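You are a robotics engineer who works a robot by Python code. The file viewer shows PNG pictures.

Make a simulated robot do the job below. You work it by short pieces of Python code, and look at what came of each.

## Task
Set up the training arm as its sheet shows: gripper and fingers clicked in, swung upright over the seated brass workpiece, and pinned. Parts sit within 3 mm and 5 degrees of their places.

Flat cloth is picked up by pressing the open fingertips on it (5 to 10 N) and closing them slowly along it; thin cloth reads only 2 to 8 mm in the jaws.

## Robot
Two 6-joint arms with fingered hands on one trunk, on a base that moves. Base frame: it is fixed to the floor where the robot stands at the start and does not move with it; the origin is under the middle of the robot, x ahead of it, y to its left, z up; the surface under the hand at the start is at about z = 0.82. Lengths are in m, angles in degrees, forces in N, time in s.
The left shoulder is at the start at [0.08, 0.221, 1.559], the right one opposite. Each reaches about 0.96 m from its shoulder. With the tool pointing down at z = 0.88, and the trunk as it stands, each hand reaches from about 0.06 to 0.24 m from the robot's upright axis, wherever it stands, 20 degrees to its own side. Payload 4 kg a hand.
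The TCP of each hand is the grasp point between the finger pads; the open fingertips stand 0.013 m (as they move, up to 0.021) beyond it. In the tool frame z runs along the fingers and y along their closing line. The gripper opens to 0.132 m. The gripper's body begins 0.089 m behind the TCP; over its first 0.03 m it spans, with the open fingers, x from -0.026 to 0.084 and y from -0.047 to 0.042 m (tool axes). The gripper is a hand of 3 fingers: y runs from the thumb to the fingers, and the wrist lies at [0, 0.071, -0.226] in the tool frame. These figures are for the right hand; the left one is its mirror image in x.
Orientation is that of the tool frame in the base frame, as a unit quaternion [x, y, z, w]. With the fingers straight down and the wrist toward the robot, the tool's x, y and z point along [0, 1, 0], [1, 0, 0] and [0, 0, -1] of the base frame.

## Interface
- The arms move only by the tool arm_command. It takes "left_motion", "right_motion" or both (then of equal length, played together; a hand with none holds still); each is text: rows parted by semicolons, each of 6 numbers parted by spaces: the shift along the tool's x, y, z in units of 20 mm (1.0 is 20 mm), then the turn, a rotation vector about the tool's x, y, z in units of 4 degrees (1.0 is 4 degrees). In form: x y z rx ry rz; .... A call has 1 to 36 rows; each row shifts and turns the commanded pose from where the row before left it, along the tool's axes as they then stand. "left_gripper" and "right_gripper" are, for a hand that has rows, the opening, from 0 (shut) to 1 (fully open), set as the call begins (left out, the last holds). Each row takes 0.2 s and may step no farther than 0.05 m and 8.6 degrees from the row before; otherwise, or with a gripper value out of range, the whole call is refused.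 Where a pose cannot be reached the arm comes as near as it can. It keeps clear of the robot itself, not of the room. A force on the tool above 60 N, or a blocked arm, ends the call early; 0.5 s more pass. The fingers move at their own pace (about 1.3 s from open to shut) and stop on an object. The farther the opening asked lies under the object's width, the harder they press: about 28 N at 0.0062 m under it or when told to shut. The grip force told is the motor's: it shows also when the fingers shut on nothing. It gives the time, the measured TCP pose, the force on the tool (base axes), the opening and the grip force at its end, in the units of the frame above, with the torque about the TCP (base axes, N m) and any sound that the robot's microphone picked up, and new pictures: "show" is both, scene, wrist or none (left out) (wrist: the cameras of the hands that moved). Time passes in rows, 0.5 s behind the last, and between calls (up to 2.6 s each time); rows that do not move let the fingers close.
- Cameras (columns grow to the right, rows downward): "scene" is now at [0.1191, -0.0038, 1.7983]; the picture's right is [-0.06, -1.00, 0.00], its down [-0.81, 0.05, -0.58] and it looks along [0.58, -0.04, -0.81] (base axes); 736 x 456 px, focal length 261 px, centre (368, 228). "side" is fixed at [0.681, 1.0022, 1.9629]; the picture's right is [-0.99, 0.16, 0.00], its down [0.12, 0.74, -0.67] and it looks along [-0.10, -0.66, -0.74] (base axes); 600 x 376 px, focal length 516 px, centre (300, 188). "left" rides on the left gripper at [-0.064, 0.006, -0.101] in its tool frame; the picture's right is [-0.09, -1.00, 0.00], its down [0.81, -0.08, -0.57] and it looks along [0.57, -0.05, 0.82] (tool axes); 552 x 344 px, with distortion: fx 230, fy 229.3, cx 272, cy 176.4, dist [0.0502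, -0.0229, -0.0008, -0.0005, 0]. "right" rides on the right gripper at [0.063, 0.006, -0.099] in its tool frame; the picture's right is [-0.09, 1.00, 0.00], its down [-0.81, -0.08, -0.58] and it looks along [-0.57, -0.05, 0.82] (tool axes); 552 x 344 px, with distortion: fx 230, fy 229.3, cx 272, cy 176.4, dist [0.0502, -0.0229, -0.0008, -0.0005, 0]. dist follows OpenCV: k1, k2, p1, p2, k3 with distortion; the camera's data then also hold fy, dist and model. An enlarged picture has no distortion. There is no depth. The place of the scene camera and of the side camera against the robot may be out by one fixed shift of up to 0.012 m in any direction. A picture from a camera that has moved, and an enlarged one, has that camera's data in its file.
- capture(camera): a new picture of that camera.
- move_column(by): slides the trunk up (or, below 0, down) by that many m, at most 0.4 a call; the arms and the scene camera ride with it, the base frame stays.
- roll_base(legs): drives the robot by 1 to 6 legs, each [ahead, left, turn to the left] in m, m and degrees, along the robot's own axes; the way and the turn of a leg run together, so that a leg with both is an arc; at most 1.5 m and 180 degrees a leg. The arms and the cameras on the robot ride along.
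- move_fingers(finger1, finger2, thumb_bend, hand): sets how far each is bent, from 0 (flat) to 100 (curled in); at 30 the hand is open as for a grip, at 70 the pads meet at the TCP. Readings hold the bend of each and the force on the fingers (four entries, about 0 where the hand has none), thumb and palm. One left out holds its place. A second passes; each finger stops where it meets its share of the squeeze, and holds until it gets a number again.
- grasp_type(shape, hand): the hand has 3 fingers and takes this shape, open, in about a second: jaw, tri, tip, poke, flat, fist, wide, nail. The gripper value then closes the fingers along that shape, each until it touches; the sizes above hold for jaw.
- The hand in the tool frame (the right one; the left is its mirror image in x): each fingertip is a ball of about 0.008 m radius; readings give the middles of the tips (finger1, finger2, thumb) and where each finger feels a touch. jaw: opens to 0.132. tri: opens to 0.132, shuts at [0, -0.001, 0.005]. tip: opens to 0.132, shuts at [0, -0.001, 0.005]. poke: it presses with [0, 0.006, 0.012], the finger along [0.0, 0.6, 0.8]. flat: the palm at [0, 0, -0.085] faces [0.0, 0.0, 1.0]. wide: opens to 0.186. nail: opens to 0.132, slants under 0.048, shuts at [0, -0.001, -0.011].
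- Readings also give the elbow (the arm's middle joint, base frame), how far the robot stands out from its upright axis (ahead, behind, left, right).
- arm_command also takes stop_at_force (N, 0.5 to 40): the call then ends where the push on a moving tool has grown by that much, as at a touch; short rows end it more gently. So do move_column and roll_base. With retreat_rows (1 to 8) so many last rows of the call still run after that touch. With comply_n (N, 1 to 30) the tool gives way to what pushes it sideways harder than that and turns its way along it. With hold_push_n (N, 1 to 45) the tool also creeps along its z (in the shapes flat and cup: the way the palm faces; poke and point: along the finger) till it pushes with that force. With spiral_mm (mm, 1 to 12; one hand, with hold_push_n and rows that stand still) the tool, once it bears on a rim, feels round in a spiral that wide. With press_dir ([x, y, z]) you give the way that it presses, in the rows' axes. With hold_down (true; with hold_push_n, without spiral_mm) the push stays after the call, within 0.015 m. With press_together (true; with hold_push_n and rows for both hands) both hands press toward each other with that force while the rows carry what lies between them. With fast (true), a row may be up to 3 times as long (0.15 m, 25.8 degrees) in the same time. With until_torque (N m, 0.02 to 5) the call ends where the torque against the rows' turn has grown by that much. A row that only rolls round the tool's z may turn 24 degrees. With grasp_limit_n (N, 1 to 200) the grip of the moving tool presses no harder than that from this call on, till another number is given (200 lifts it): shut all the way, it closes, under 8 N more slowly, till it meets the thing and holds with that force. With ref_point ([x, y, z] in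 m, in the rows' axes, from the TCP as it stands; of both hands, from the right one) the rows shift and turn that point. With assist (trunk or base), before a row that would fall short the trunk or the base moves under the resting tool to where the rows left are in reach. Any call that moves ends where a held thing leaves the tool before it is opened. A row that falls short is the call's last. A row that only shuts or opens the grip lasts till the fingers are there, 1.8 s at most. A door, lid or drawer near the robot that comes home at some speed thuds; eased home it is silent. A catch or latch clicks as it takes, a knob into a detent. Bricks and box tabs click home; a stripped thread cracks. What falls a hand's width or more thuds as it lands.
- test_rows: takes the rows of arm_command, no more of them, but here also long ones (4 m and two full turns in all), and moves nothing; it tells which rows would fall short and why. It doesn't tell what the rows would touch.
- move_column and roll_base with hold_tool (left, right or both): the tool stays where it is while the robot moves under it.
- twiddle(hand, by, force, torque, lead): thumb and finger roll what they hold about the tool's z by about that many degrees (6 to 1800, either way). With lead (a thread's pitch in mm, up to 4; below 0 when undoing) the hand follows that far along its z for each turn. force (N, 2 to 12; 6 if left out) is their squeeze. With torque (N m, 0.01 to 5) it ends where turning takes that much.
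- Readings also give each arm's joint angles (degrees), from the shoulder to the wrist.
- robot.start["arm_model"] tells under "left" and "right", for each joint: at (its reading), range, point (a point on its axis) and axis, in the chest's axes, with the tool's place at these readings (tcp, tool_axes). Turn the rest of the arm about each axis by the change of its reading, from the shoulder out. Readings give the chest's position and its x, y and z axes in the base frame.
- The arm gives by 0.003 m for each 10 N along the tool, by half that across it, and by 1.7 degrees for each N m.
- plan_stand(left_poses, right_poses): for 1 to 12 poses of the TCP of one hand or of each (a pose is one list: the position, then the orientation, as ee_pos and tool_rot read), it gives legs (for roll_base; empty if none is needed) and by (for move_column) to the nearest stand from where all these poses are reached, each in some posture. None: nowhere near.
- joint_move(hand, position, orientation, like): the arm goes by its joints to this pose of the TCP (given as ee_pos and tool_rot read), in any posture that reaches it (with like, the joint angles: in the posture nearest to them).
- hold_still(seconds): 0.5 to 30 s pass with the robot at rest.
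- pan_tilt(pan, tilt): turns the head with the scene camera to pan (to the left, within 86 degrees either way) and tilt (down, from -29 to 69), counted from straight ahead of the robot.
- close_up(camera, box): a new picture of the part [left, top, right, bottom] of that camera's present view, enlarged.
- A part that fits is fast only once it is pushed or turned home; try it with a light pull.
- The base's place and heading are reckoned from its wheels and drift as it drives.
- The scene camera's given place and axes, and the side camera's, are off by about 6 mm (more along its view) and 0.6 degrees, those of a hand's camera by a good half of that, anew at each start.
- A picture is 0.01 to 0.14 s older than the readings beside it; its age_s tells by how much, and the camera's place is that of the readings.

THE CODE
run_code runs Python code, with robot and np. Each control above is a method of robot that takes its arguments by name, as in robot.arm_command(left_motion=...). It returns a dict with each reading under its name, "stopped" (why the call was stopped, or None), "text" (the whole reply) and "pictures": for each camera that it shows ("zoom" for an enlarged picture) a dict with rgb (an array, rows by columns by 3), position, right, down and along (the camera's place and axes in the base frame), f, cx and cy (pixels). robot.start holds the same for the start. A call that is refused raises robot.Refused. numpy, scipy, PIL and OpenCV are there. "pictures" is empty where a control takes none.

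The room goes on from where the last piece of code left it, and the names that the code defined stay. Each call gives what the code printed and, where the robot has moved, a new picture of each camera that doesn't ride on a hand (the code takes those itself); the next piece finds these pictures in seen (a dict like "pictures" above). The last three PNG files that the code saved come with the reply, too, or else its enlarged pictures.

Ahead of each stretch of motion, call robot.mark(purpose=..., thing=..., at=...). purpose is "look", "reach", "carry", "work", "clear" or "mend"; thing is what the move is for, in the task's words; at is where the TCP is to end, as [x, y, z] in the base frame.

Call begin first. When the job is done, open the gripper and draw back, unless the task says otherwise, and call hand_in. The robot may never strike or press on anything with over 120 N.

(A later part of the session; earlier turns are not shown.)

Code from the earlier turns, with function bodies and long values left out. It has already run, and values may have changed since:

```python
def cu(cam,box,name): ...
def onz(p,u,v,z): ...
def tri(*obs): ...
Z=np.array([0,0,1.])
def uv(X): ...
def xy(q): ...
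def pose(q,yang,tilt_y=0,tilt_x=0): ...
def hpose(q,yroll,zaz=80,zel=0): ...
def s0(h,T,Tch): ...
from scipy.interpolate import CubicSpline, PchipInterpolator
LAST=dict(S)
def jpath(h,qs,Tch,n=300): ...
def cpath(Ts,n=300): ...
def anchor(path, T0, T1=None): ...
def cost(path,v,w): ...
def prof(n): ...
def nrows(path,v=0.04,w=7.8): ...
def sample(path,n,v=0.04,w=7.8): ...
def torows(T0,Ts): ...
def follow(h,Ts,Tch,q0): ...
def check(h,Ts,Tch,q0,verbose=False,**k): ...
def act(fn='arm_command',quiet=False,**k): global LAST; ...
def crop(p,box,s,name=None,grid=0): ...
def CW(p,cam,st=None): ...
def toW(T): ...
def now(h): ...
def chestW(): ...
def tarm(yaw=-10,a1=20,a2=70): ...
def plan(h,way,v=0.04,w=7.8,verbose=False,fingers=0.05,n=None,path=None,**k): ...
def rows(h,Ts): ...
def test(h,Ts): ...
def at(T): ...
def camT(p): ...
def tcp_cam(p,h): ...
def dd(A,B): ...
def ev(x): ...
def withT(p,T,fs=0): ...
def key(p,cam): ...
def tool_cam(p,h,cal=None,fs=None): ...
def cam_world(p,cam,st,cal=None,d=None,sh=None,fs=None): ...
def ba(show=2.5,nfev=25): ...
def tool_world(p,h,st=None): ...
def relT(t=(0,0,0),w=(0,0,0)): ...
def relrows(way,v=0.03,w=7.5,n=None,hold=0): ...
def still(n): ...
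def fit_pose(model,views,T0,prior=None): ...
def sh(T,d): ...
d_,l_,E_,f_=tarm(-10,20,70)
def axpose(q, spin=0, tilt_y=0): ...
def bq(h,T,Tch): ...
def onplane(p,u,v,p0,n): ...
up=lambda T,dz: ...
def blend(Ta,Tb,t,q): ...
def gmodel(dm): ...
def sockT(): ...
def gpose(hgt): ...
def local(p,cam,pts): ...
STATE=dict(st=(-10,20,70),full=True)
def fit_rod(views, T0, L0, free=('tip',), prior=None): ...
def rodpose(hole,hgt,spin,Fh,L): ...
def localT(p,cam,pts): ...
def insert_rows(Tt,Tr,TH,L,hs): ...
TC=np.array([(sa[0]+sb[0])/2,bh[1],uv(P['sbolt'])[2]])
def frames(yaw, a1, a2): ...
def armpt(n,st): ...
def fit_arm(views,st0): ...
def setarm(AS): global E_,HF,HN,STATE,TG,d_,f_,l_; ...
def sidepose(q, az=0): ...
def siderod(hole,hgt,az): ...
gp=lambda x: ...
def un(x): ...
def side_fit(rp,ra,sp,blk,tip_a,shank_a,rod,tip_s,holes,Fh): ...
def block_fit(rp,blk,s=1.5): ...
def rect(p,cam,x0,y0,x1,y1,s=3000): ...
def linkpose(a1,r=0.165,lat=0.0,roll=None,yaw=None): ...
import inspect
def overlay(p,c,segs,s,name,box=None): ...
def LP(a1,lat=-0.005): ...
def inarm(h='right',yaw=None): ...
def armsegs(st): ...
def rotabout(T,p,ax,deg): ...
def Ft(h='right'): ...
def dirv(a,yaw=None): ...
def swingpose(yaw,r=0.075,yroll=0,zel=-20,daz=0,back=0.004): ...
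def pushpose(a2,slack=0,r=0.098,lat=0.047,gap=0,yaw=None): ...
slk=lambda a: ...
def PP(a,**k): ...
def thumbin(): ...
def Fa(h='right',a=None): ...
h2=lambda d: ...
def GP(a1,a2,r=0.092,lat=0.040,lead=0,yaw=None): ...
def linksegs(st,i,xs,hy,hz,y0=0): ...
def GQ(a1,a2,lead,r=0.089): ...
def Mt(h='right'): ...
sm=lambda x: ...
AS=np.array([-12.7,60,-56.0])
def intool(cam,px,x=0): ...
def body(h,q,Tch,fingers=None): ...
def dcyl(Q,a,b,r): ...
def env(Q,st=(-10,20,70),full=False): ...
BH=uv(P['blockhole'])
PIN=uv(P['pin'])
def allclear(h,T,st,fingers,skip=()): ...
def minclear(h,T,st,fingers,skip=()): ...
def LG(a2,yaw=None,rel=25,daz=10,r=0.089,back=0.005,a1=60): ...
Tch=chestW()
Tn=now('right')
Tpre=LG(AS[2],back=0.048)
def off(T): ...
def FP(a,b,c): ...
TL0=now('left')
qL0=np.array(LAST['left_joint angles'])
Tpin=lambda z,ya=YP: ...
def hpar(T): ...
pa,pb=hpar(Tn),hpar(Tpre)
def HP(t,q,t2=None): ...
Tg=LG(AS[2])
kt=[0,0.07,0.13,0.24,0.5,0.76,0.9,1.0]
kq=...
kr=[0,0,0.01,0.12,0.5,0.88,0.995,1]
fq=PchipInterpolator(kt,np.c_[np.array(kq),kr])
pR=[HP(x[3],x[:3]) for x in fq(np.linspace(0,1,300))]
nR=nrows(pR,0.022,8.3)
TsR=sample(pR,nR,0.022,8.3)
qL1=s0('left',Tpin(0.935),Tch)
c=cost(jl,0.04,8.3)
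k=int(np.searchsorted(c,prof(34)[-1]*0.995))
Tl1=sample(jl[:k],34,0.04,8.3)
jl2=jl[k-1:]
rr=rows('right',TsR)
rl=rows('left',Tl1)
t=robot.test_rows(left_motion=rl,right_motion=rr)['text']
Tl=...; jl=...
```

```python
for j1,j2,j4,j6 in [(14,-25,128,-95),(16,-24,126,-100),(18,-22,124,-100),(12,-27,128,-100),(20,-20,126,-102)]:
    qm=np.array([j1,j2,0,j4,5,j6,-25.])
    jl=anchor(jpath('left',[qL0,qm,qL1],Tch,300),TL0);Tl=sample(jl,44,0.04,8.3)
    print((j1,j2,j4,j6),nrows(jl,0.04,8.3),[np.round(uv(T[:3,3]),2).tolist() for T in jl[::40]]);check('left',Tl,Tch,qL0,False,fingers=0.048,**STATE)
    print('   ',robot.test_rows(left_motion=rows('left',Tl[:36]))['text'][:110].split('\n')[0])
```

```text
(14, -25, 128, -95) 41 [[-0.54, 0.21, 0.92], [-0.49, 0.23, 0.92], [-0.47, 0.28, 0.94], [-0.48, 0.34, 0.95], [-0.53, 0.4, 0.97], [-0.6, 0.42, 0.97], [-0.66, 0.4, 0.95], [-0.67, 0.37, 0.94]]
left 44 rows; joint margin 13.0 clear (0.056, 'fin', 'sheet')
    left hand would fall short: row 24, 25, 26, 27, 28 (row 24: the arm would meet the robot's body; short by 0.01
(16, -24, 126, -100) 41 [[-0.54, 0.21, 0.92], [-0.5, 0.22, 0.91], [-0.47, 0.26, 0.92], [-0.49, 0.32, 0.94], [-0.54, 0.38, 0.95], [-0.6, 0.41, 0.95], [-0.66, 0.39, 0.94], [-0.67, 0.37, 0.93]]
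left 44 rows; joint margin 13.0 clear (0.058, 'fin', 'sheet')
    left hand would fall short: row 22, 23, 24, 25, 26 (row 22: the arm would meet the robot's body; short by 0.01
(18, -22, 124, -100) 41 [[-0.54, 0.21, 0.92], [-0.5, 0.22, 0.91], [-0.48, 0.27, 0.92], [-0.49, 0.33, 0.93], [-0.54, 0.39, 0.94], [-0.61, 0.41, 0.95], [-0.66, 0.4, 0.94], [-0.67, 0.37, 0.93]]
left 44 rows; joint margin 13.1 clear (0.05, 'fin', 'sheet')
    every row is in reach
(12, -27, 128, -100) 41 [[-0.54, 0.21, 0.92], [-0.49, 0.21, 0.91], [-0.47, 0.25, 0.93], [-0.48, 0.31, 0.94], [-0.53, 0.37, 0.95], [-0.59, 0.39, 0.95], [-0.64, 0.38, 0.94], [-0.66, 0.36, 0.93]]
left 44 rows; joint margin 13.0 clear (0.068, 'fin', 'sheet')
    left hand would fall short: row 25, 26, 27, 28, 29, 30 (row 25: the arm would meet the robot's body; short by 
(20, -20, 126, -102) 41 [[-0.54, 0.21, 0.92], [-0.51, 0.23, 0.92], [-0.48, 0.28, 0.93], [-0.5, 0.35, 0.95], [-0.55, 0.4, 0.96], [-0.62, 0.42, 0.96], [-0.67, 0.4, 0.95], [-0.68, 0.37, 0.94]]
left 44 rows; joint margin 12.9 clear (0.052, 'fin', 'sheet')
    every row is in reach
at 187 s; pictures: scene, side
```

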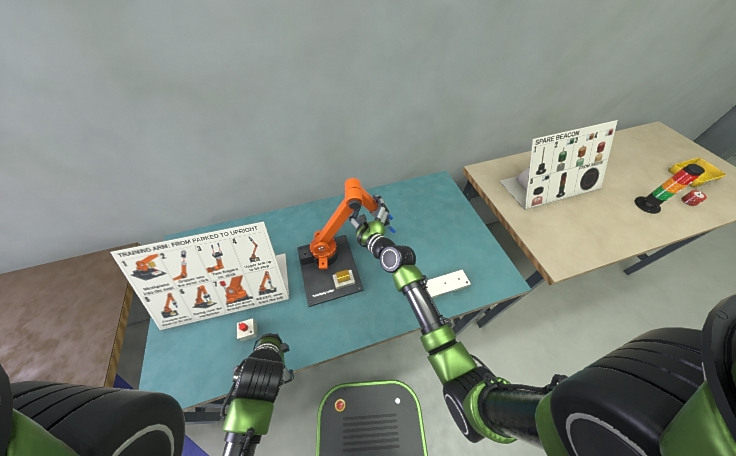

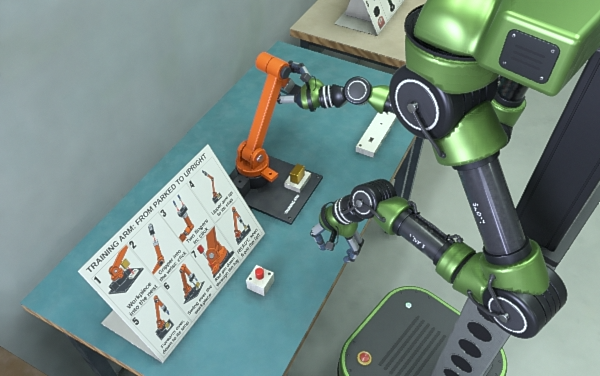

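```python
qm=np.array([20,-20,0,126,5,-102,-25.]);jl=anchor(jpath('left',[qL0,qm,qL1],Tch,300),TL0)
Tl=sample(jl,44,0.04,8.3);qs=follow('left',Tl,Tch,qL0)
pc_=min((dcyl(body('left',q,Tch,0.048)[0],PIN-[0,0,0.06],PIN,0.012)-body('left',q,Tch,0.048)[1]).min() for q in qs);print('pin clearance',pc_)
c=cost(jl,0.04,8.3);k=int(np.searchsorted(c,prof(34)[-1]*0.995))
Tl1=sample(jl[:k],34,0.04,8.3);jl2=jl[k-1:]
print(k,nrows(jl2,0.04,8.3),uv(Tl1[-1][:3,3]))
rr=rows('right',TsR);rl=rows('left',Tl1)
t=robot.test_rows(left_motion=rl,right_motion=rr)['text'];print(t[:100])
if t.startswith('every row') and pc_>0.015:
    robot.mark(purpose='reach',thing='forearm',at=at(Tg))
    r=act(left_motion=rl,right_motion=rr,right_gripper=0.46,show='wrist')
    print(dd(Tg,now('right')),dd(Tl1[-1],now('left')))
    zr=cu('right',[150,0,400,300],'a.png')
    overlay(zr,CW(zr,'right'),linksegs(AS,2,(0.03,0.114),0.015,0.015,0.043)+armsegs(AS)[2:],2,'a.png')
    z1=cu('scene',[290,150,450,290],'b.png');overlay(z1,CW(z1,'scene'),armsegs(AS),2,'b.png')
```

```text
pin clearance 0.03680066223850757
254 10 [-0.6796  0.3918  0.9461]
every row is in reach
left fingertips at the last pose, as now bent (base frame): [[0.739, 0.343, 0.
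t 194.0 stopped: None
  left uv [-0.6851  0.3815  0.9458] F [-0.1, -0.2, 1.0] M [-0.07, 0.01, 0.02] open 0.0478 grip 0.1 q [35.5, -14.9, 0.0, 121.9, 25.5, -98.0, 65.3]
  right uv [-0.1854  0.5642  1.0817] F [0.3, 0.8, 0.3] M [-0.03, 0.02, -0.01] open 0.0605 grip 0.1 q [-9.2, 20.9, 0.0, 96.7, 11.5, -64.7, -152.9]
  ["left joints allow a turn about the tool's z of: [30.0, -40.0]", "right joints allow a turn about the tool's z of: [90.0, -10.0]"]
(array([-0.7, -1.3, -1.3]), array([0.11, 0.18, 0.17])) (array([-1. ,  0.5,  0.9]), array([ 0.2 , -0.09,  0.01]))
at 194 s; pictures: scene, side, a.png, b.png
```

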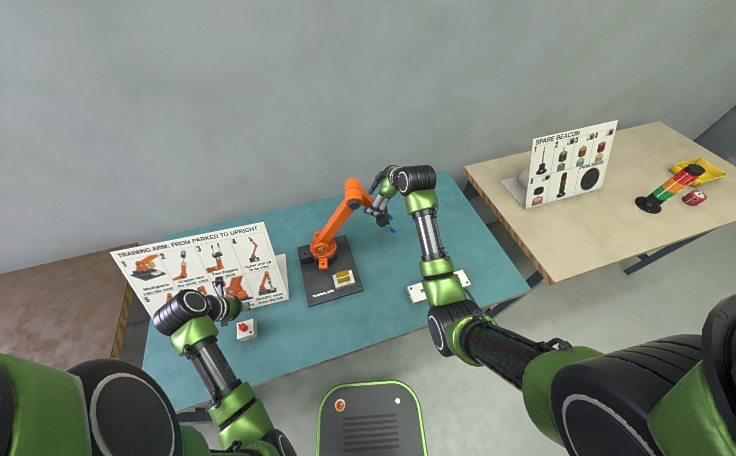

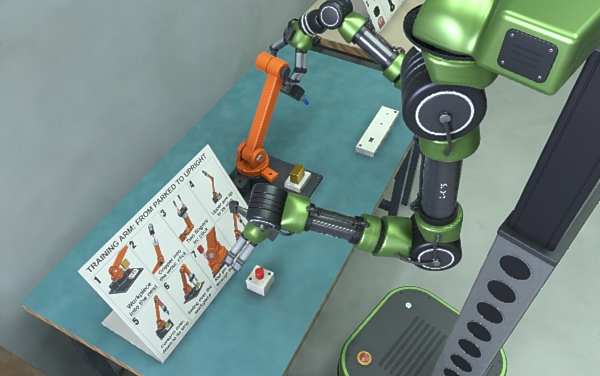

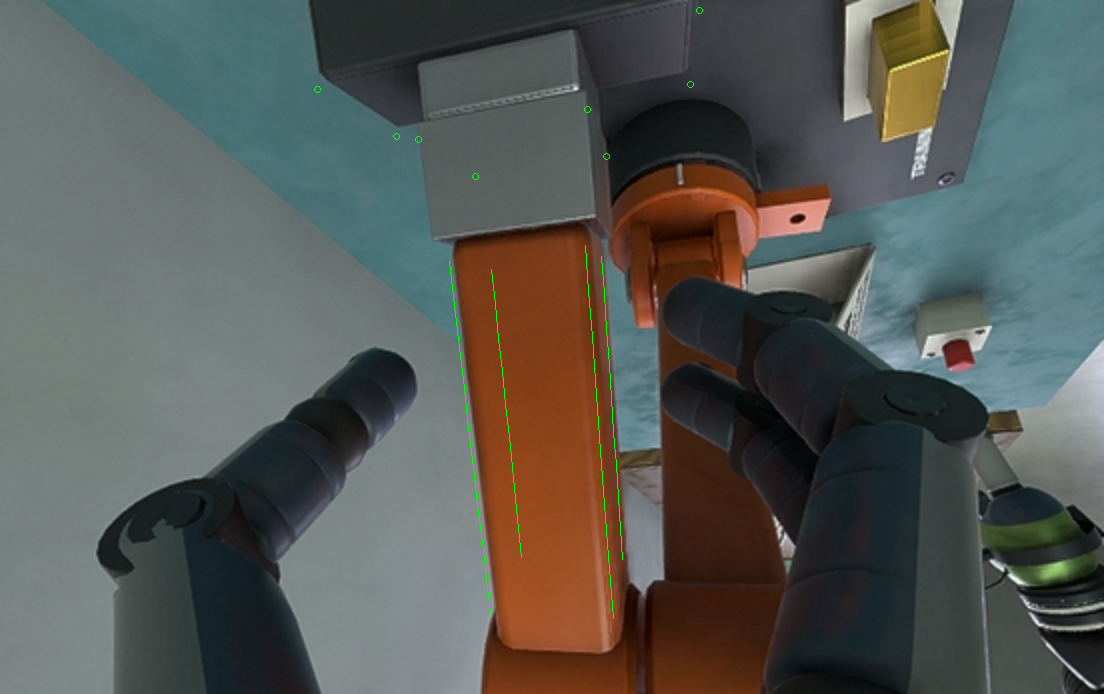

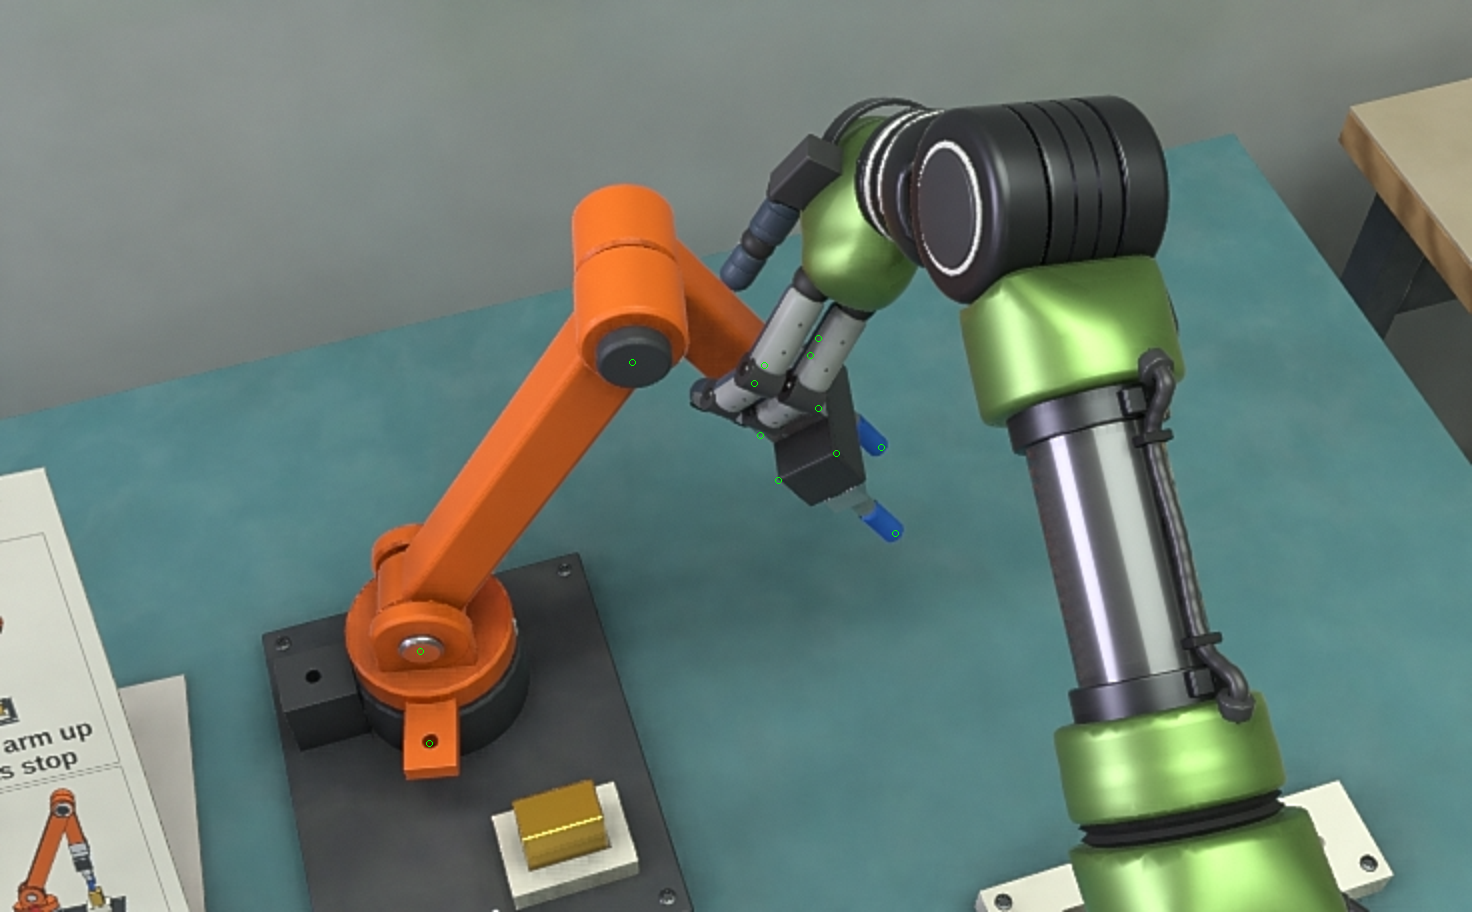

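```python
Tl2=sample(anchor(jl2,now('left')),10,0.04,8.3)
Tn=now('right');Tc=Tg@relT((0.001,0,0.001))
r=act(left_motion=rows('left',Tl2),right_motion=torows(Tn,[Tc]*10),right_gripper=0.0,left_gripper=0.3,show='wrist')
print(dd(Tc,now('right')),dd(Tpin(0.935),now('left')),Ft(),Mt(),LAST['right_fingertips'],LAST['right_finger forces'],LAST.get('right_touch'))
crop(r['pictures']['right'],(0,0,552,344),2,'a.png');crop(r['pictures']['left'],(0,0,552,344),2,'b.png')
```

```text
t 197.2 stopped: None
  left uv [-0.663   0.3491  0.9354] F [-0.6, 0.2, 0.4] M [-0.03, -0.01, -0.01] open 0.0399 grip 0.1 q [42.4, -14.4, 0.0, 120.0, 36.7, -89.0, 116.2]
  right uv [-0.1866  0.5645  1.0772] F [-0.5, 0.3, -0.2] M [0.1, 0.07, 0.13] open 0.0298 grip 28.1 q [-9.1, 20.5, 0.0, 96.6, 12.3, -64.1, -153.9]
  ["left joints allow a turn about the tool's z of: [40.0, -50.0]", "right joints allow a turn about the tool's z of: [90.0, -10.0]"]
(array([-0.5, -0.7,  2.2]), array([ 0.02,  0.08, -0.67])) (array([ 0.7, -0.7, -0.4]), array([-0.24,  0.08,  0.05])) [ 0.3  0.5 -0. ] [-0.17 -0.01 -0.05] [[0.0121, 0.0217, 0.0056], [-0.0117, 0.0223, 0.0045], [0.0004, -0.0219, 0.0023]] [12.5, 13.3, 0.0, 0.0, 25.6, 0.0] [[0.0106, 0.0163, 0.0056], [-0.0121, 0.0169, 0.0054], [-0.0002, -0.0174, 0.0021]]
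at 197 s; pictures: scene, side, a.png, b.png
```

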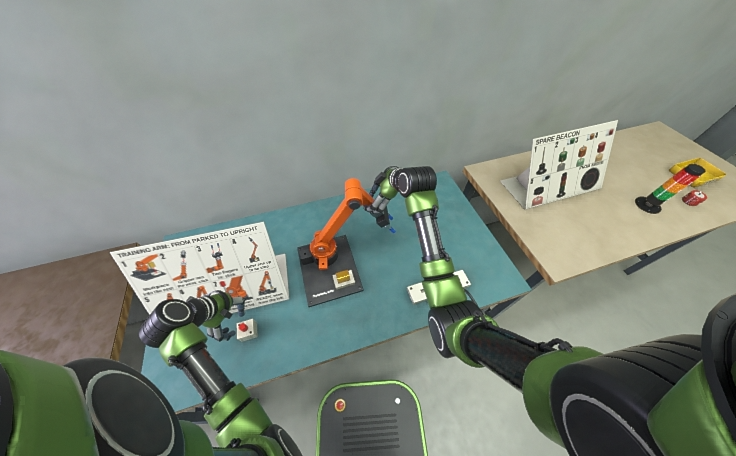

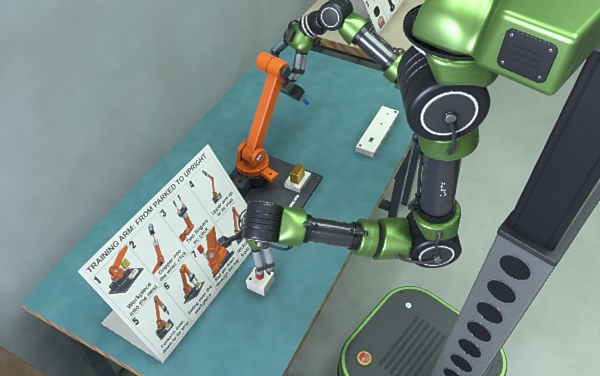

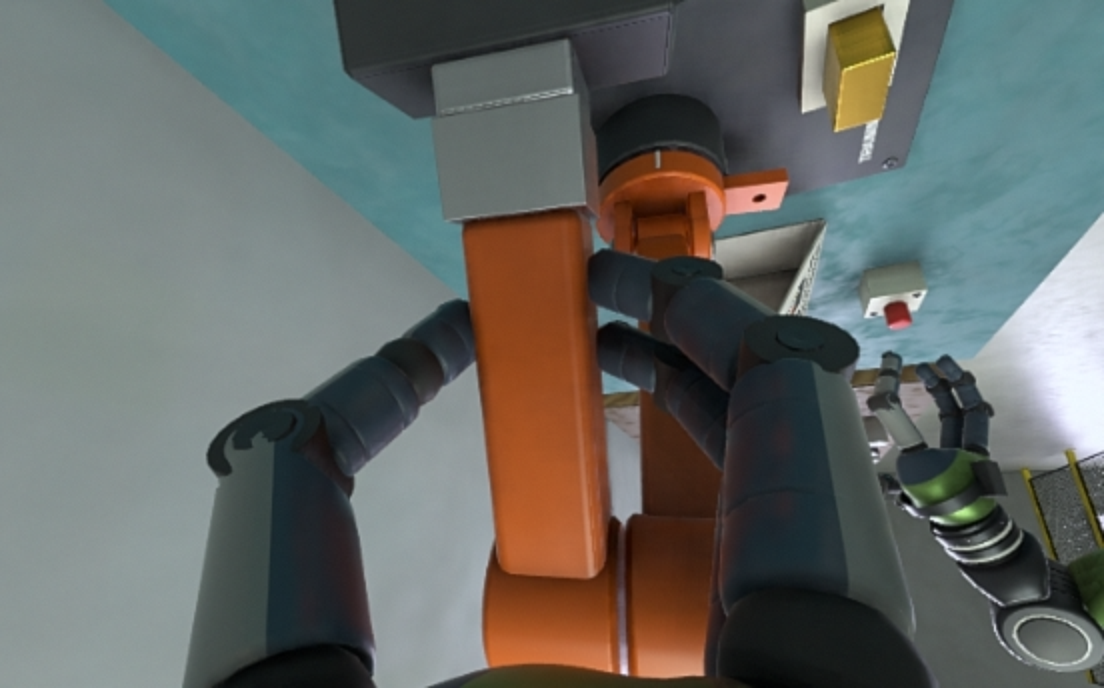

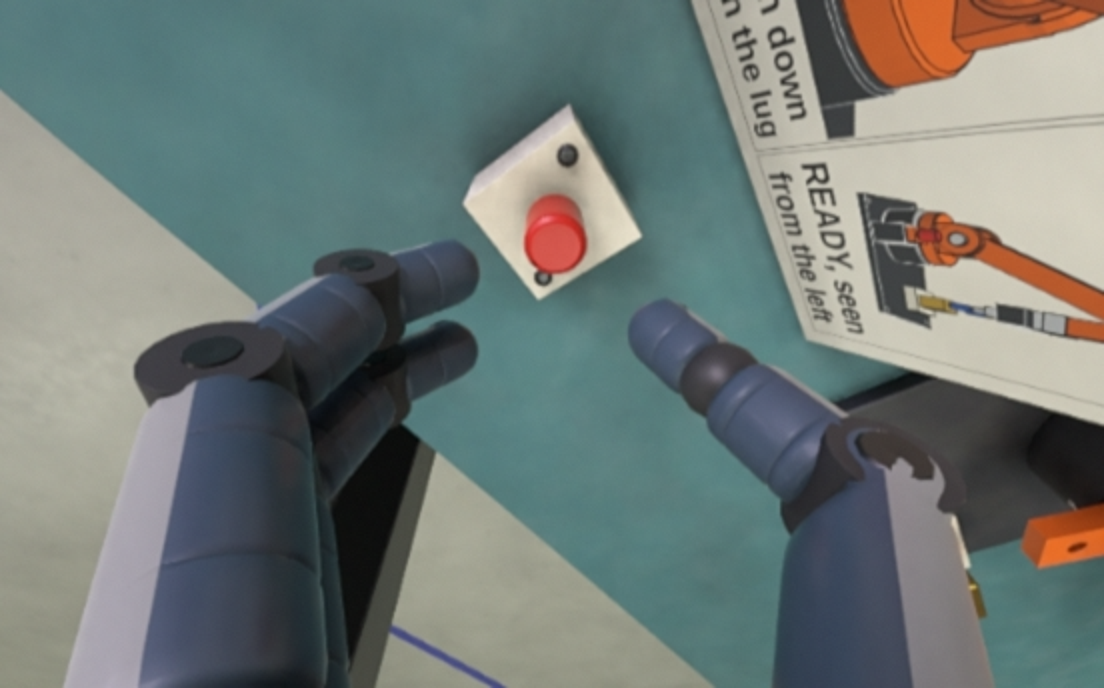

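```python
robot.mark(purpose='work',thing='forearm',at=at(LG(-90)))
ax=xy(l_);pe=xy(E_)
angs=list(np.cumsum([2,4,5,5,5,5,4,2.5]+[1.2]*12))
Ts=[rotabout(Tc,pe,ax,a) for a in angs]
print(dd(LG(AS[2]-angs[7]),Ts[7]))
check('right',Ts,chestW(),LAST['right_joint angles'],fingers=0.03,st=(AS[0],60,-90),full=False,skip=('fore',))
r=act(right_motion=torows(Tc,Ts),stop_at_force=17,show='wrist')
def ang2(h='right',yaw=None):
    d,l,E,f=tarm(AS[0] if yaw is None else yaw,60,0);x=uv((now(h)@[0,0,0.005,1])[:3])-E;return np.round([np.degrees(np.arctan2(x[2],x@d)),np.hypot(x[2],x@d),x@l],4)
print(ang2(),Fa(),Mt(),LAST['right_fingertips'],LAST['right_finger forces'])
crop(r['pictures']['right'],(0,0,552,344),2,'a.png')
z1=cu('scene',[290,160,430,290],'b.png');z2=cu('side',[210,20,390,220],'c.png')
st=(AS[0],60,-90)
overlay(z1,CW(z1,'scene'),armsegs(st),2,'b.png');overlay(z2,CW(z2,'side'),armsegs(st),2,'c.png')
```

```text
(array([1., 0., 1.]), array([-0., -0., -0.]))
right 20 rows; joint margin 5.1 clear (-0.003, 'fin', 'upper')
t 201.5 stopped: stopped in row 16 (right hand): the force on the tool changed by as much as was asked; the commanded pose now lies on the row's line, as far along as the tool got
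  right uv [-0.2329  0.5759  1.0604] F [-5.2, -2.9, 0.3] M [-0.1, 0.07, 0.21] open 0.0307 grip 28.0 q [-3.7, 16.8, 0.0, 80.8, 57.4, -42.9, -163.0]
  ["right joints allow a turn about the tool's z of: [160.0, 0.0]", "stopped in row 16 (right hand): the force on the tool changed by as much as was asked; the commanded pose now lies on the row's line, as far along as the tool got"]
[-90.6421   0.091    0.0461] [ 5.8 -1.3  0.3] [-0.18  0.12 -0.11] [[0.0123, 0.0199, 0.0037], [-0.0117, 0.0223, 0.0045], [0.0001, -0.0231, 0.0033]] [15.9, 13.7, 0.0, 0.0, 28.3, 0.0]
at 202 s; pictures: scene, side, a.png, b.png, c.png
```

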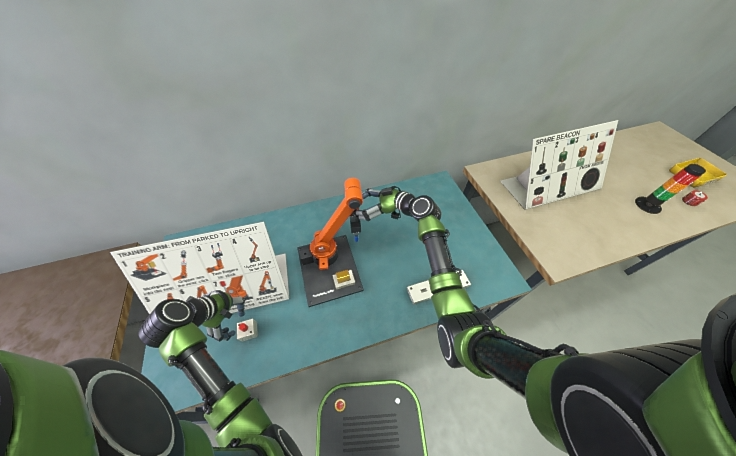

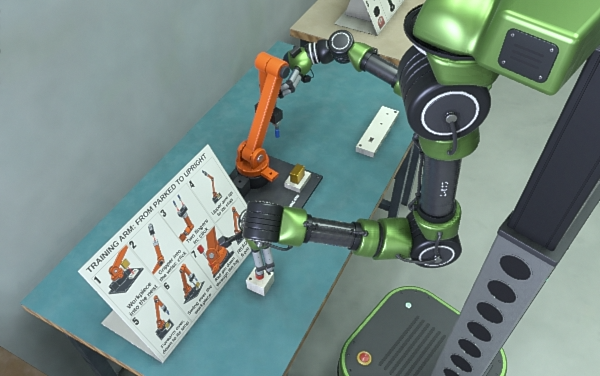

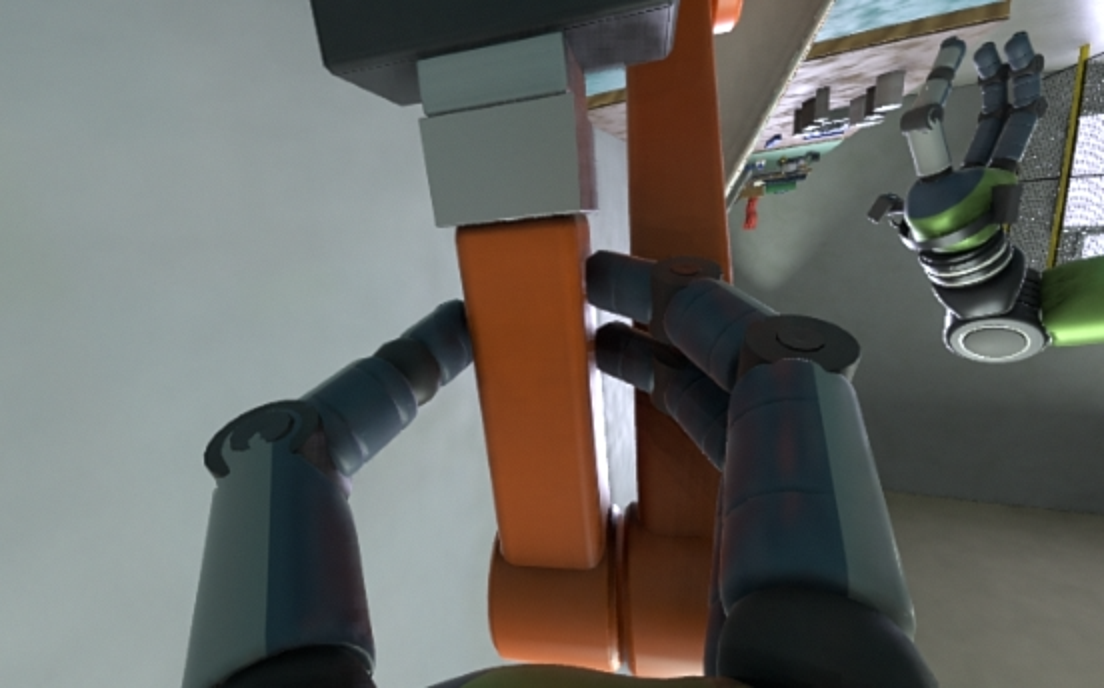

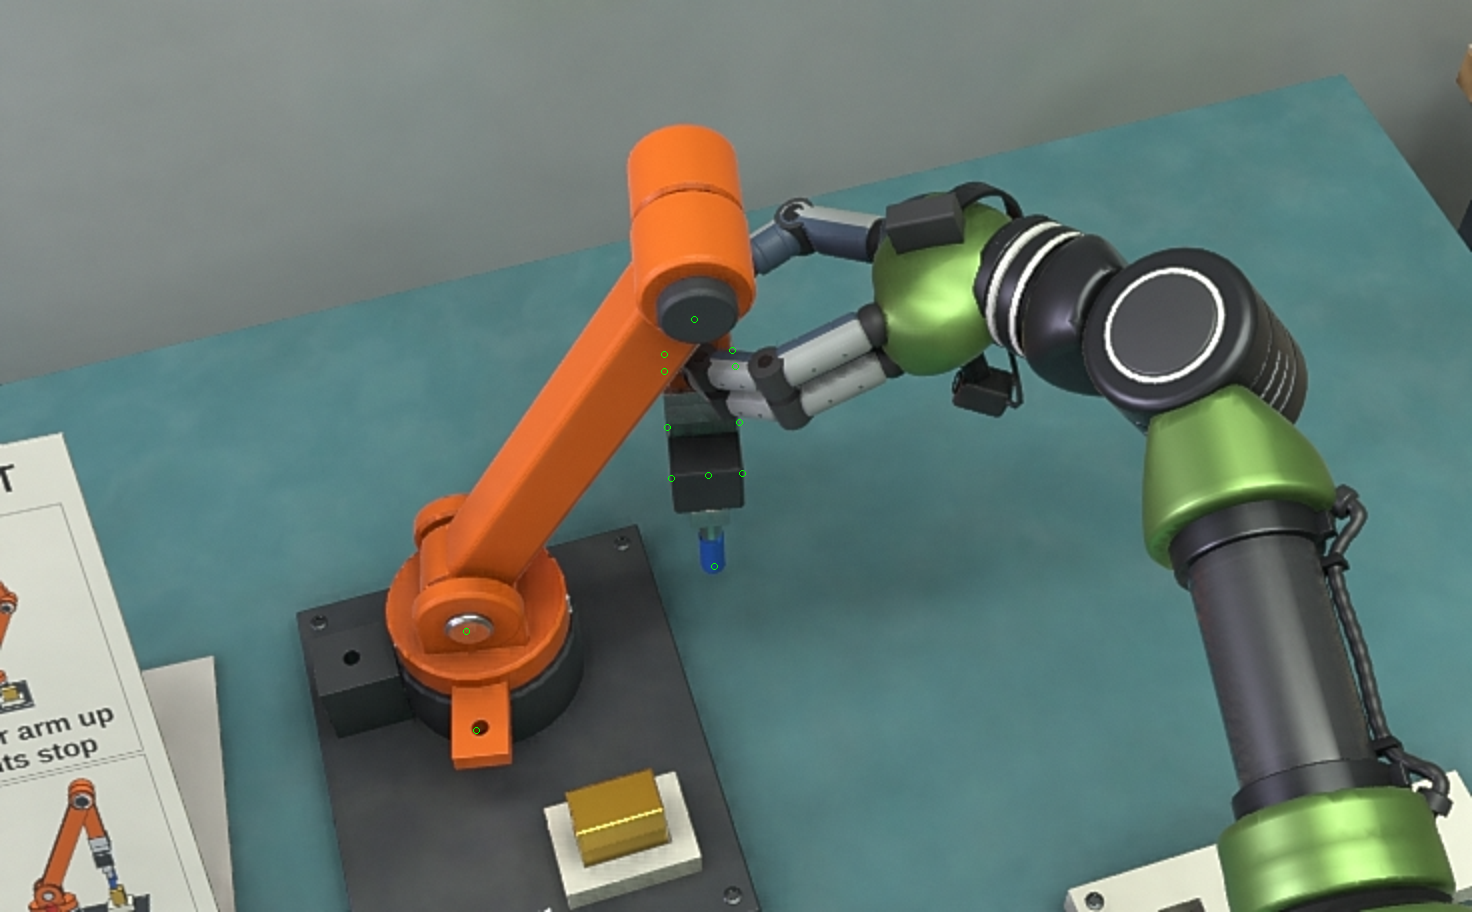

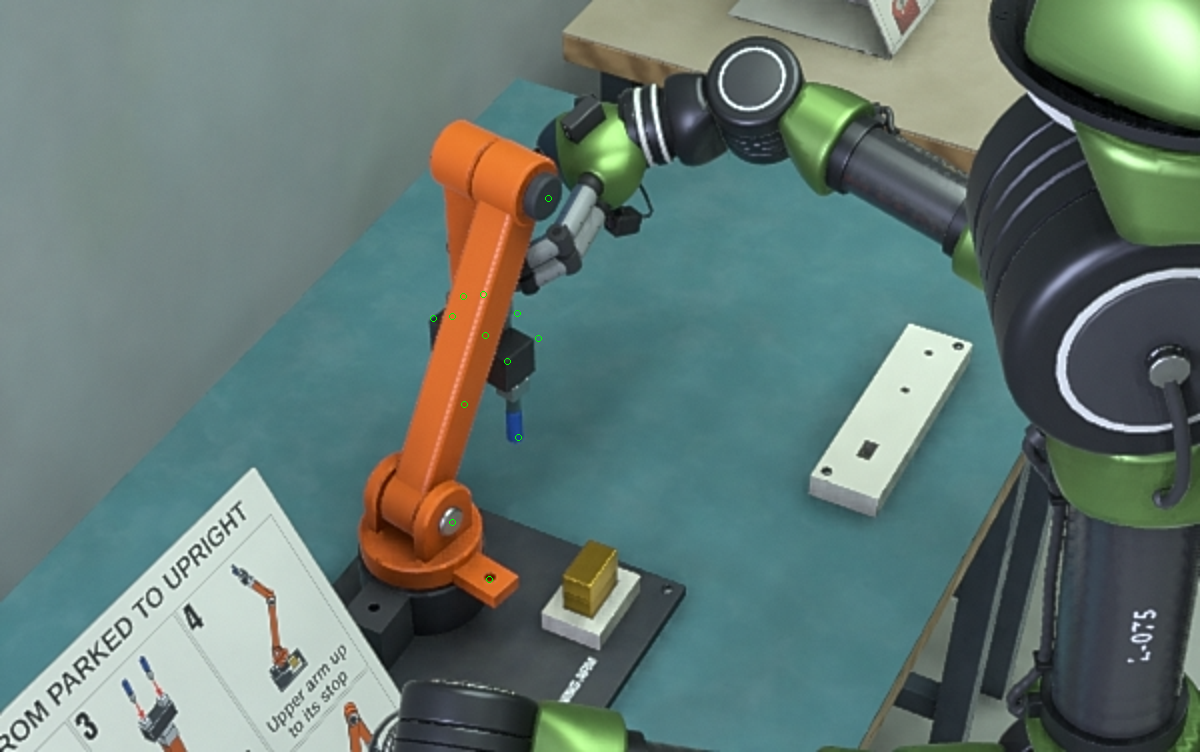

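```python
st=fit_arm([(CW(z1,'scene'),h2({'ecap':(698,314),'g_b2':(672,476),'g_b3':(743,470),'lughole':(480,728),'sbolt':(468,629)})),(CW(z2,'side'),h2({'ecap':(545,198),'lughole':(490,579),'g_b2':(504,360),'g_b3':(535,337)}))],np.array([AS[0],60,-90]))
print(st)
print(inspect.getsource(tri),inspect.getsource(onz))
zl=cu('left',[222,45,332,155],'a.png');crop(zl,(0,0,zl['rgb'].shape[1],zl['rgb'].shape[0]),2,'a.png')
zs=cu('scene',[228,312,266,345],'b.png')
zt=cu('side',[255,110,315,195],'c.png');print(zl['rgb'].shape)
```

```text
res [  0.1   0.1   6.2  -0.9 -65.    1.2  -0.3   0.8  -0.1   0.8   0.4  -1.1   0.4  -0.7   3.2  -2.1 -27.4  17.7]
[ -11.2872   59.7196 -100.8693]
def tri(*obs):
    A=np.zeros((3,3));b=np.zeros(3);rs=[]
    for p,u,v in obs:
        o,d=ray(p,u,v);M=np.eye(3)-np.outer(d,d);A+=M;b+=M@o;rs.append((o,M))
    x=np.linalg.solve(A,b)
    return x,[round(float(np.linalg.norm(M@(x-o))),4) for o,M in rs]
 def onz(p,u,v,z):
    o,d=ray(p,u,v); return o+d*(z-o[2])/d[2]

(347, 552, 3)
at 202 s; pictures: a.png, b.png, c.png
```

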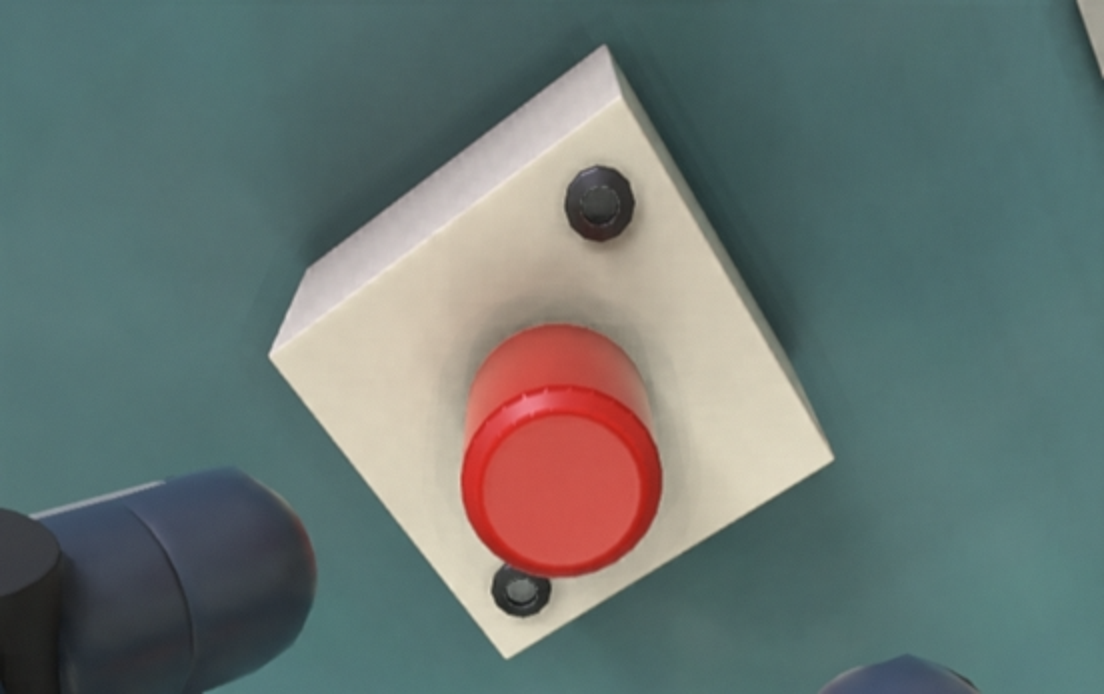

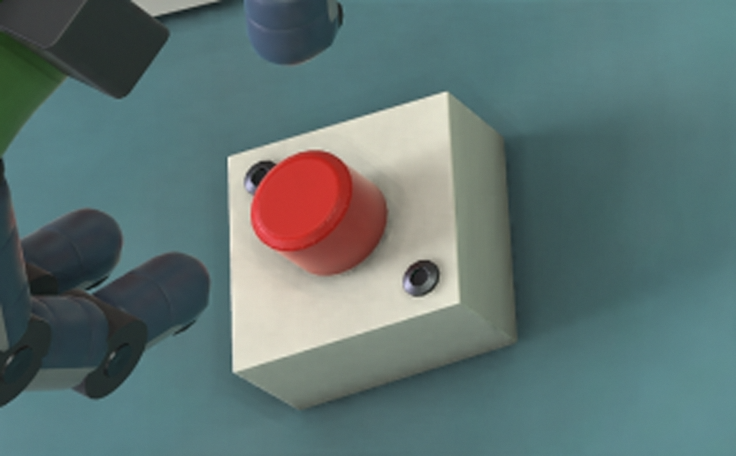

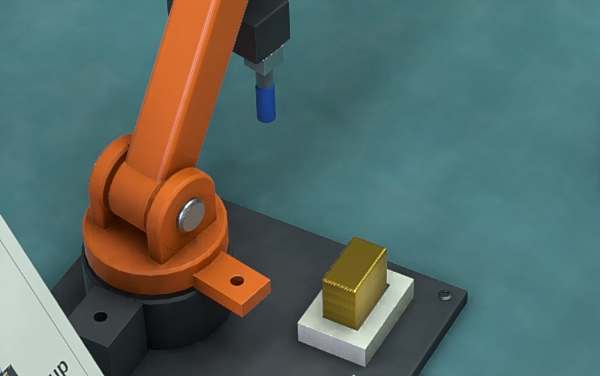

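```python
st=fit_arm([(CW(z1,'scene'),h2({'ecap':(698,314),'g_b3':(672,476),'g_b2':(743,470),'lughole':(480,728),'sbolt':(468,629)})),(CW(z2,'side'),h2({'ecap':(545,198),'lughole':(490,579),'g_b3':(504,360),'g_b2':(535,337)}))],np.array([AS[0],60,-90]))
print(st)
cl=CW(zl,'left');cs=CW(zs,'scene')
hl=lambda p:np.array(p)/2-0.25
for n,a,b in [('top',(561,490),(300,197)),('scr1',(600,203),(260,179)),('scr2',(521,590),(421,278)),('c1',(620,96),(228,157)),('c2',(834,458),(447,92)),('c3',(506,659),(459,303)),('c4',(270,355),(233,372))]:
    X,e=tri((cl,*hl(a)),(cs,*b));print(n,uv(X),e)
TLw=tool_world(zl,'left');print(dd(now('left'),TLw))
for z in (0.883,0.8843,0.886):
    X=onz(cl,*hl((561,490)),z);print(z,uv(X),np.round((np.linalg.inv(TLw)@np.r_[X,1])[:3],4),'dia',np.linalg.norm(onz(cl,*hl((462,482)),z-0.002)-onz(cl,*hl((662,482)),z-0.002)))
ct=CW(zt,'side');X,e=tri((CW(z1,'scene'),*hl((712,570))),(ct,266,119));print('near blue tip',uv(X),e)
```

```text
res [ 0.   0.4 -0.3 -0.5 -0.2 -0.5 -0.5  0.9 -0.2  0.9  0.6 -0.9  0.3 -0.6  0.7 -0.2  0.1 -0.2]
[-11.4682  59.7225 -90.1872]
top [-0.6574  0.3618  0.8857] [0.0011, 0.0011]
scr1 [-0.6748  0.3786  0.8618] [0.0016, 0.0016]
scr2 [-0.6404  0.3447  0.8614] [0.0013, 0.0013]
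c1 [-0.6824  0.3863  0.8607] [0.0014, 0.0014]
c2 [-0.633   0.3865  0.8608] [0.0013, 0.0013]
c3 [-0.6327  0.3369  0.8603] [0.0014, 0.0014]
c4 [-0.6823  0.3369  0.8596] [0.0014, 0.0014]
(array([ 0.5, -2.4, -0.6]), array([ 0.12, -0.02,  0.09]))
0.883 [-0.6557  0.362   0.883 ] [-0.0007 -0.0026  0.0537] dia 0.02211731541304559
0.8843 [-0.6562  0.3623  0.8843] [-0.0012 -0.0025  0.0524] dia 0.021931936824594874
0.886 [-0.6568  0.3627  0.886 ] [-0.0019 -0.0024  0.0507] dia 0.02168951867046693
near blue tip [-0.2351  0.549   0.8977] [0.0009, 0.0009]
at 202 s; pictures: none, as the robot has not moved
```

```python
AS=np.array([-11.5,60,-90.0]);setarm(AS);Tch=chestW()
pt=xy(TC);C0=sh(now('right'),-0.003*xy(d_))
path=[rotabout(C0,pt,[0,0,1],-a) for a in np.linspace(0,73,100)]
TsR=sample(path,19,0.04,7.8)
qR=check('right',TsR,Tch,LAST['right_joint angles'],fingers=0.03,st=(-84,60,-90),full=False,skip=('fore','upper','hub'))
TL0=now('left');TLg=TL0@relT((-0.0013,-0.0041,0.057))
pl=cpath([TL0,TL0@relT((-0.001,-0.0035,0.025)),TLg]);TsL=[TL0]*11+sample(pl,8,0.04,7.8)
qL=check('left',TsL,Tch,LAST['left_joint angles'],fingers=0.04,st=(-84,60,-90),full=True)
def armdist(ql,qr):
    A,ra,na=body('left',ql,Tch,0.03);B,rb,nb=body('right',qr,Tch,0.03);D=np.linalg.norm(A[:,None]-B[None],axis=2)-ra[:,None]-rb[None];i,j=np.unravel_index(D.argmin(),D.shape);return round(float(D[i,j]),3),na[i],nb[j]
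print([armdist(a,b) for a,b in list(zip(qL,qR))[::3]])
qRe=s0('right',rotabout(C0,pt,[0,0,1],-78.5),Tch);print(np.round(qRe))
for T in [Tpin(0.93),pose([-0.55,0.40,0.96],-128),pose([-0.46,0.47,0.97],-125),pose([BH[0],BH[1],0.95],-125),pose([BH[0],BH[1],0.914],-125)]: print(armdist(s0('left',T,Tch),qRe),minclear('left',T,(-90,60,-90),0.018))
rr=torows(C0,TsR);rl=torows(TL0,TsL);print(robot.test_rows(left_motion=rl,right_motion=rr)['text'][:250])
```

```text
right 19 rows; joint margin 11.6 clear (0.119, 'fin', 'turret')
left 19 rows; joint margin 26.1 clear (0.043, 'thumb', 'table')
[(0.274, 'el', 'el'), (0.252, 'el', 'el'), (0.246, 'el', 'el'), (0.25, 'el', 'fa1'), (0.219, 'el', 'wr'), (0.162, 'el', 'wr'), (0.139, 'fa1', 'wr')]
[-58.   4.   0.  97. -76. -99. -22.]
(0.11, 'fa1', 'wr') ((0.09, 'thumb', 'sheet'), 27, [42, -14, 118, 37, -88, 116])
(0.067, 'fa1', 'wr') ((0.069, 'thumb', 'sheet'), 25, [19, -12, 122, 27, -80, 139])
(0.004, 'fa1', 'wr') ((0.018, 'box', 'upper'), 16, [3, -1, 112, 16, -75, 156])
(-0.005, 'fa1', 'wr') ((0.01, 'cam', 'sheet'), 16, [2, 13, 92, 16, -68, 156])
(-0.003, 'fa1', 'wr') ((0.004, 'box', 'upper'), 18, [2, 12, 87, 17, -62, 154])
every row is in reach
left fingertips at the last pose, as now bent (base frame): [[0.68, 0.353, 0.874], [0.656, 0.347, 0.874], [0.682, 0.296, 0.874]]
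right fingertips at the last pose, as now bent (base frame): [[0.548, 0.009, 1.047], [0.556, 0.004,
at 202 s; pictures: scene, side
```

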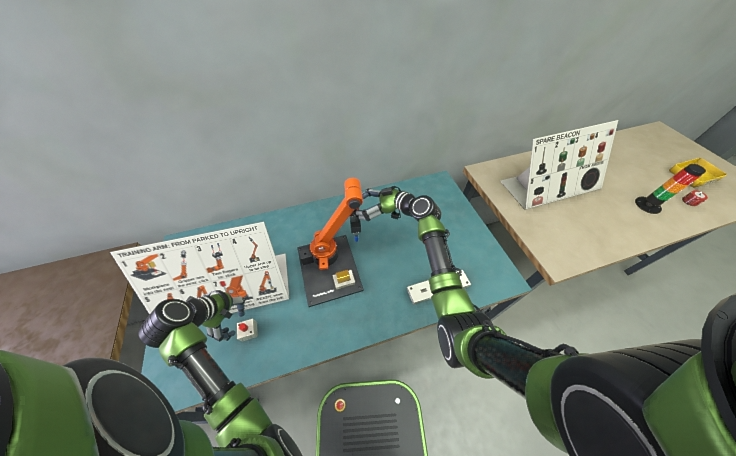

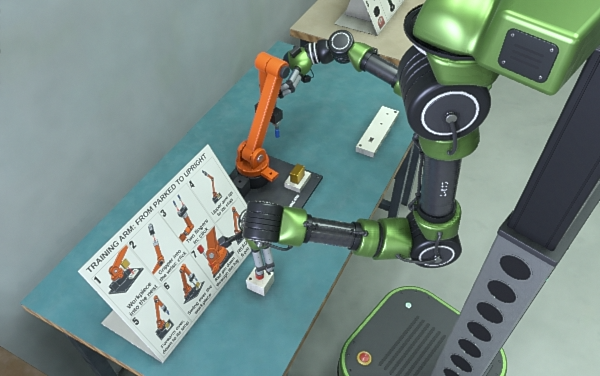

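```python
def SW(a,sk):
    T=rotabout(C0,pt,[0,0,1],-a);return rotabout(T,(T@[0,0,0.004,1])[:3],[0,0,1],sk)
path=[SW(a,13*sm((a-8)/55)) for a in np.linspace(0,73,100)]
TsR=sample(path,19,0.04,7.8)
qR=check('right',TsR,Tch,LAST['right_joint angles'],fingers=0.03,st=(-84,60,-90),full=False,skip=('fore','upper','hub'))
qRe=s0('right',SW(78.5,13),Tch);print(np.round(qRe),[armdist(s0('left',T,Tch),qRe) for T in [pose([-0.46,0.47,0.97],-125),pose([BH[0],BH[1],0.95],-125),pose([BH[0],BH[1],0.914],-125)]])
rr=torows(C0,TsR);rl=torows(TL0,TsL);t=robot.test_rows(left_motion=rl,right_motion=rr)['text'];print(t[:60])
if t.startswith('every row'):
    robot.mark(purpose='work',thing='training arm (swing over the workpiece)',at=at(SW(78.5,13)))
    r=act(left_motion=rl,right_motion=rr,right_gripper=0.0,show='wrist')
    CR=TsR[-1]
    print(dd(CR,now('right')),dd(TLg,now('left')),Ft(),Mt(),LAST['right_fingertips'],LAST['right_finger forces'],LAST['left_finger forces'])
    crop(r['pictures']['left'],(0,0,552,344),2,'a.png')
    z1=cu('scene',[290,190,390,310],'b.png');z2=cu('side',[215,120,315,200],'c.png')
    st=(-83,60,-90)
    overlay(z1,CW(z1,'scene'),armsegs(st),2,'b.png');overlay(z2,CW(z2,'side'),armsegs(st),2,'c.png')
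```

```text
right 19 rows; joint margin 11.2 clear (0.119, 'fin', 'turret')
[-55.  -3.   0. 105. -73. -84. -27.] [(0.039, 'box', 'fin'), (0.038, 'el', 'wr'), (0.04, 'el', 'wr')]
every row is in reach
left fingertips at the last pose, as n
t 206.4 stopped: None
  left uv [-0.6603  0.3497  0.8797] F [0.3, -0.6, -0.2] M [-0.04, 0.02, 0.02] open 0.0399 grip 0.1 q [41.8, -14.6, 0.0, 110.6, 36.9, -81.0, 111.0]
  right uv [-0.307   0.4336  1.0605] F [-6.6, -5.9, 0.1] M [0.04, 0.01, -0.25] open 0.0305 grip 27.7 q [-51.3, -6.4, 0.0, 108.9, -70.2, -76.5, -30.1]
  ["left joints allow a turn about the tool's z of: [50.0, -50.0]", "right joints allow a turn about the tool's z of: [220.0, -100.0]"]
(array([ 1. , -2.3, -3. ]), array([ 0.72, -0.01,  0.46])) (array([ 1.6,  0.2, -0.5]), array([-0.11, -0.02,  0.01])) [ 0.9 -8.3 -3. ] [0.22 0.02 0.12] [[0.0119, 0.0195, 0.0051], [-0.0117, 0.0211, 0.0052], [-0.0009, -0.0224, 0.0024]] [12.3, 10.8, 0.0, 0.0, 30.9, 0.0] [0.0, 0.0, 0.1, 0.0, 0.0, 0.0]
at 206 s; pictures: scene, side, a.png, b.png, c.png
```

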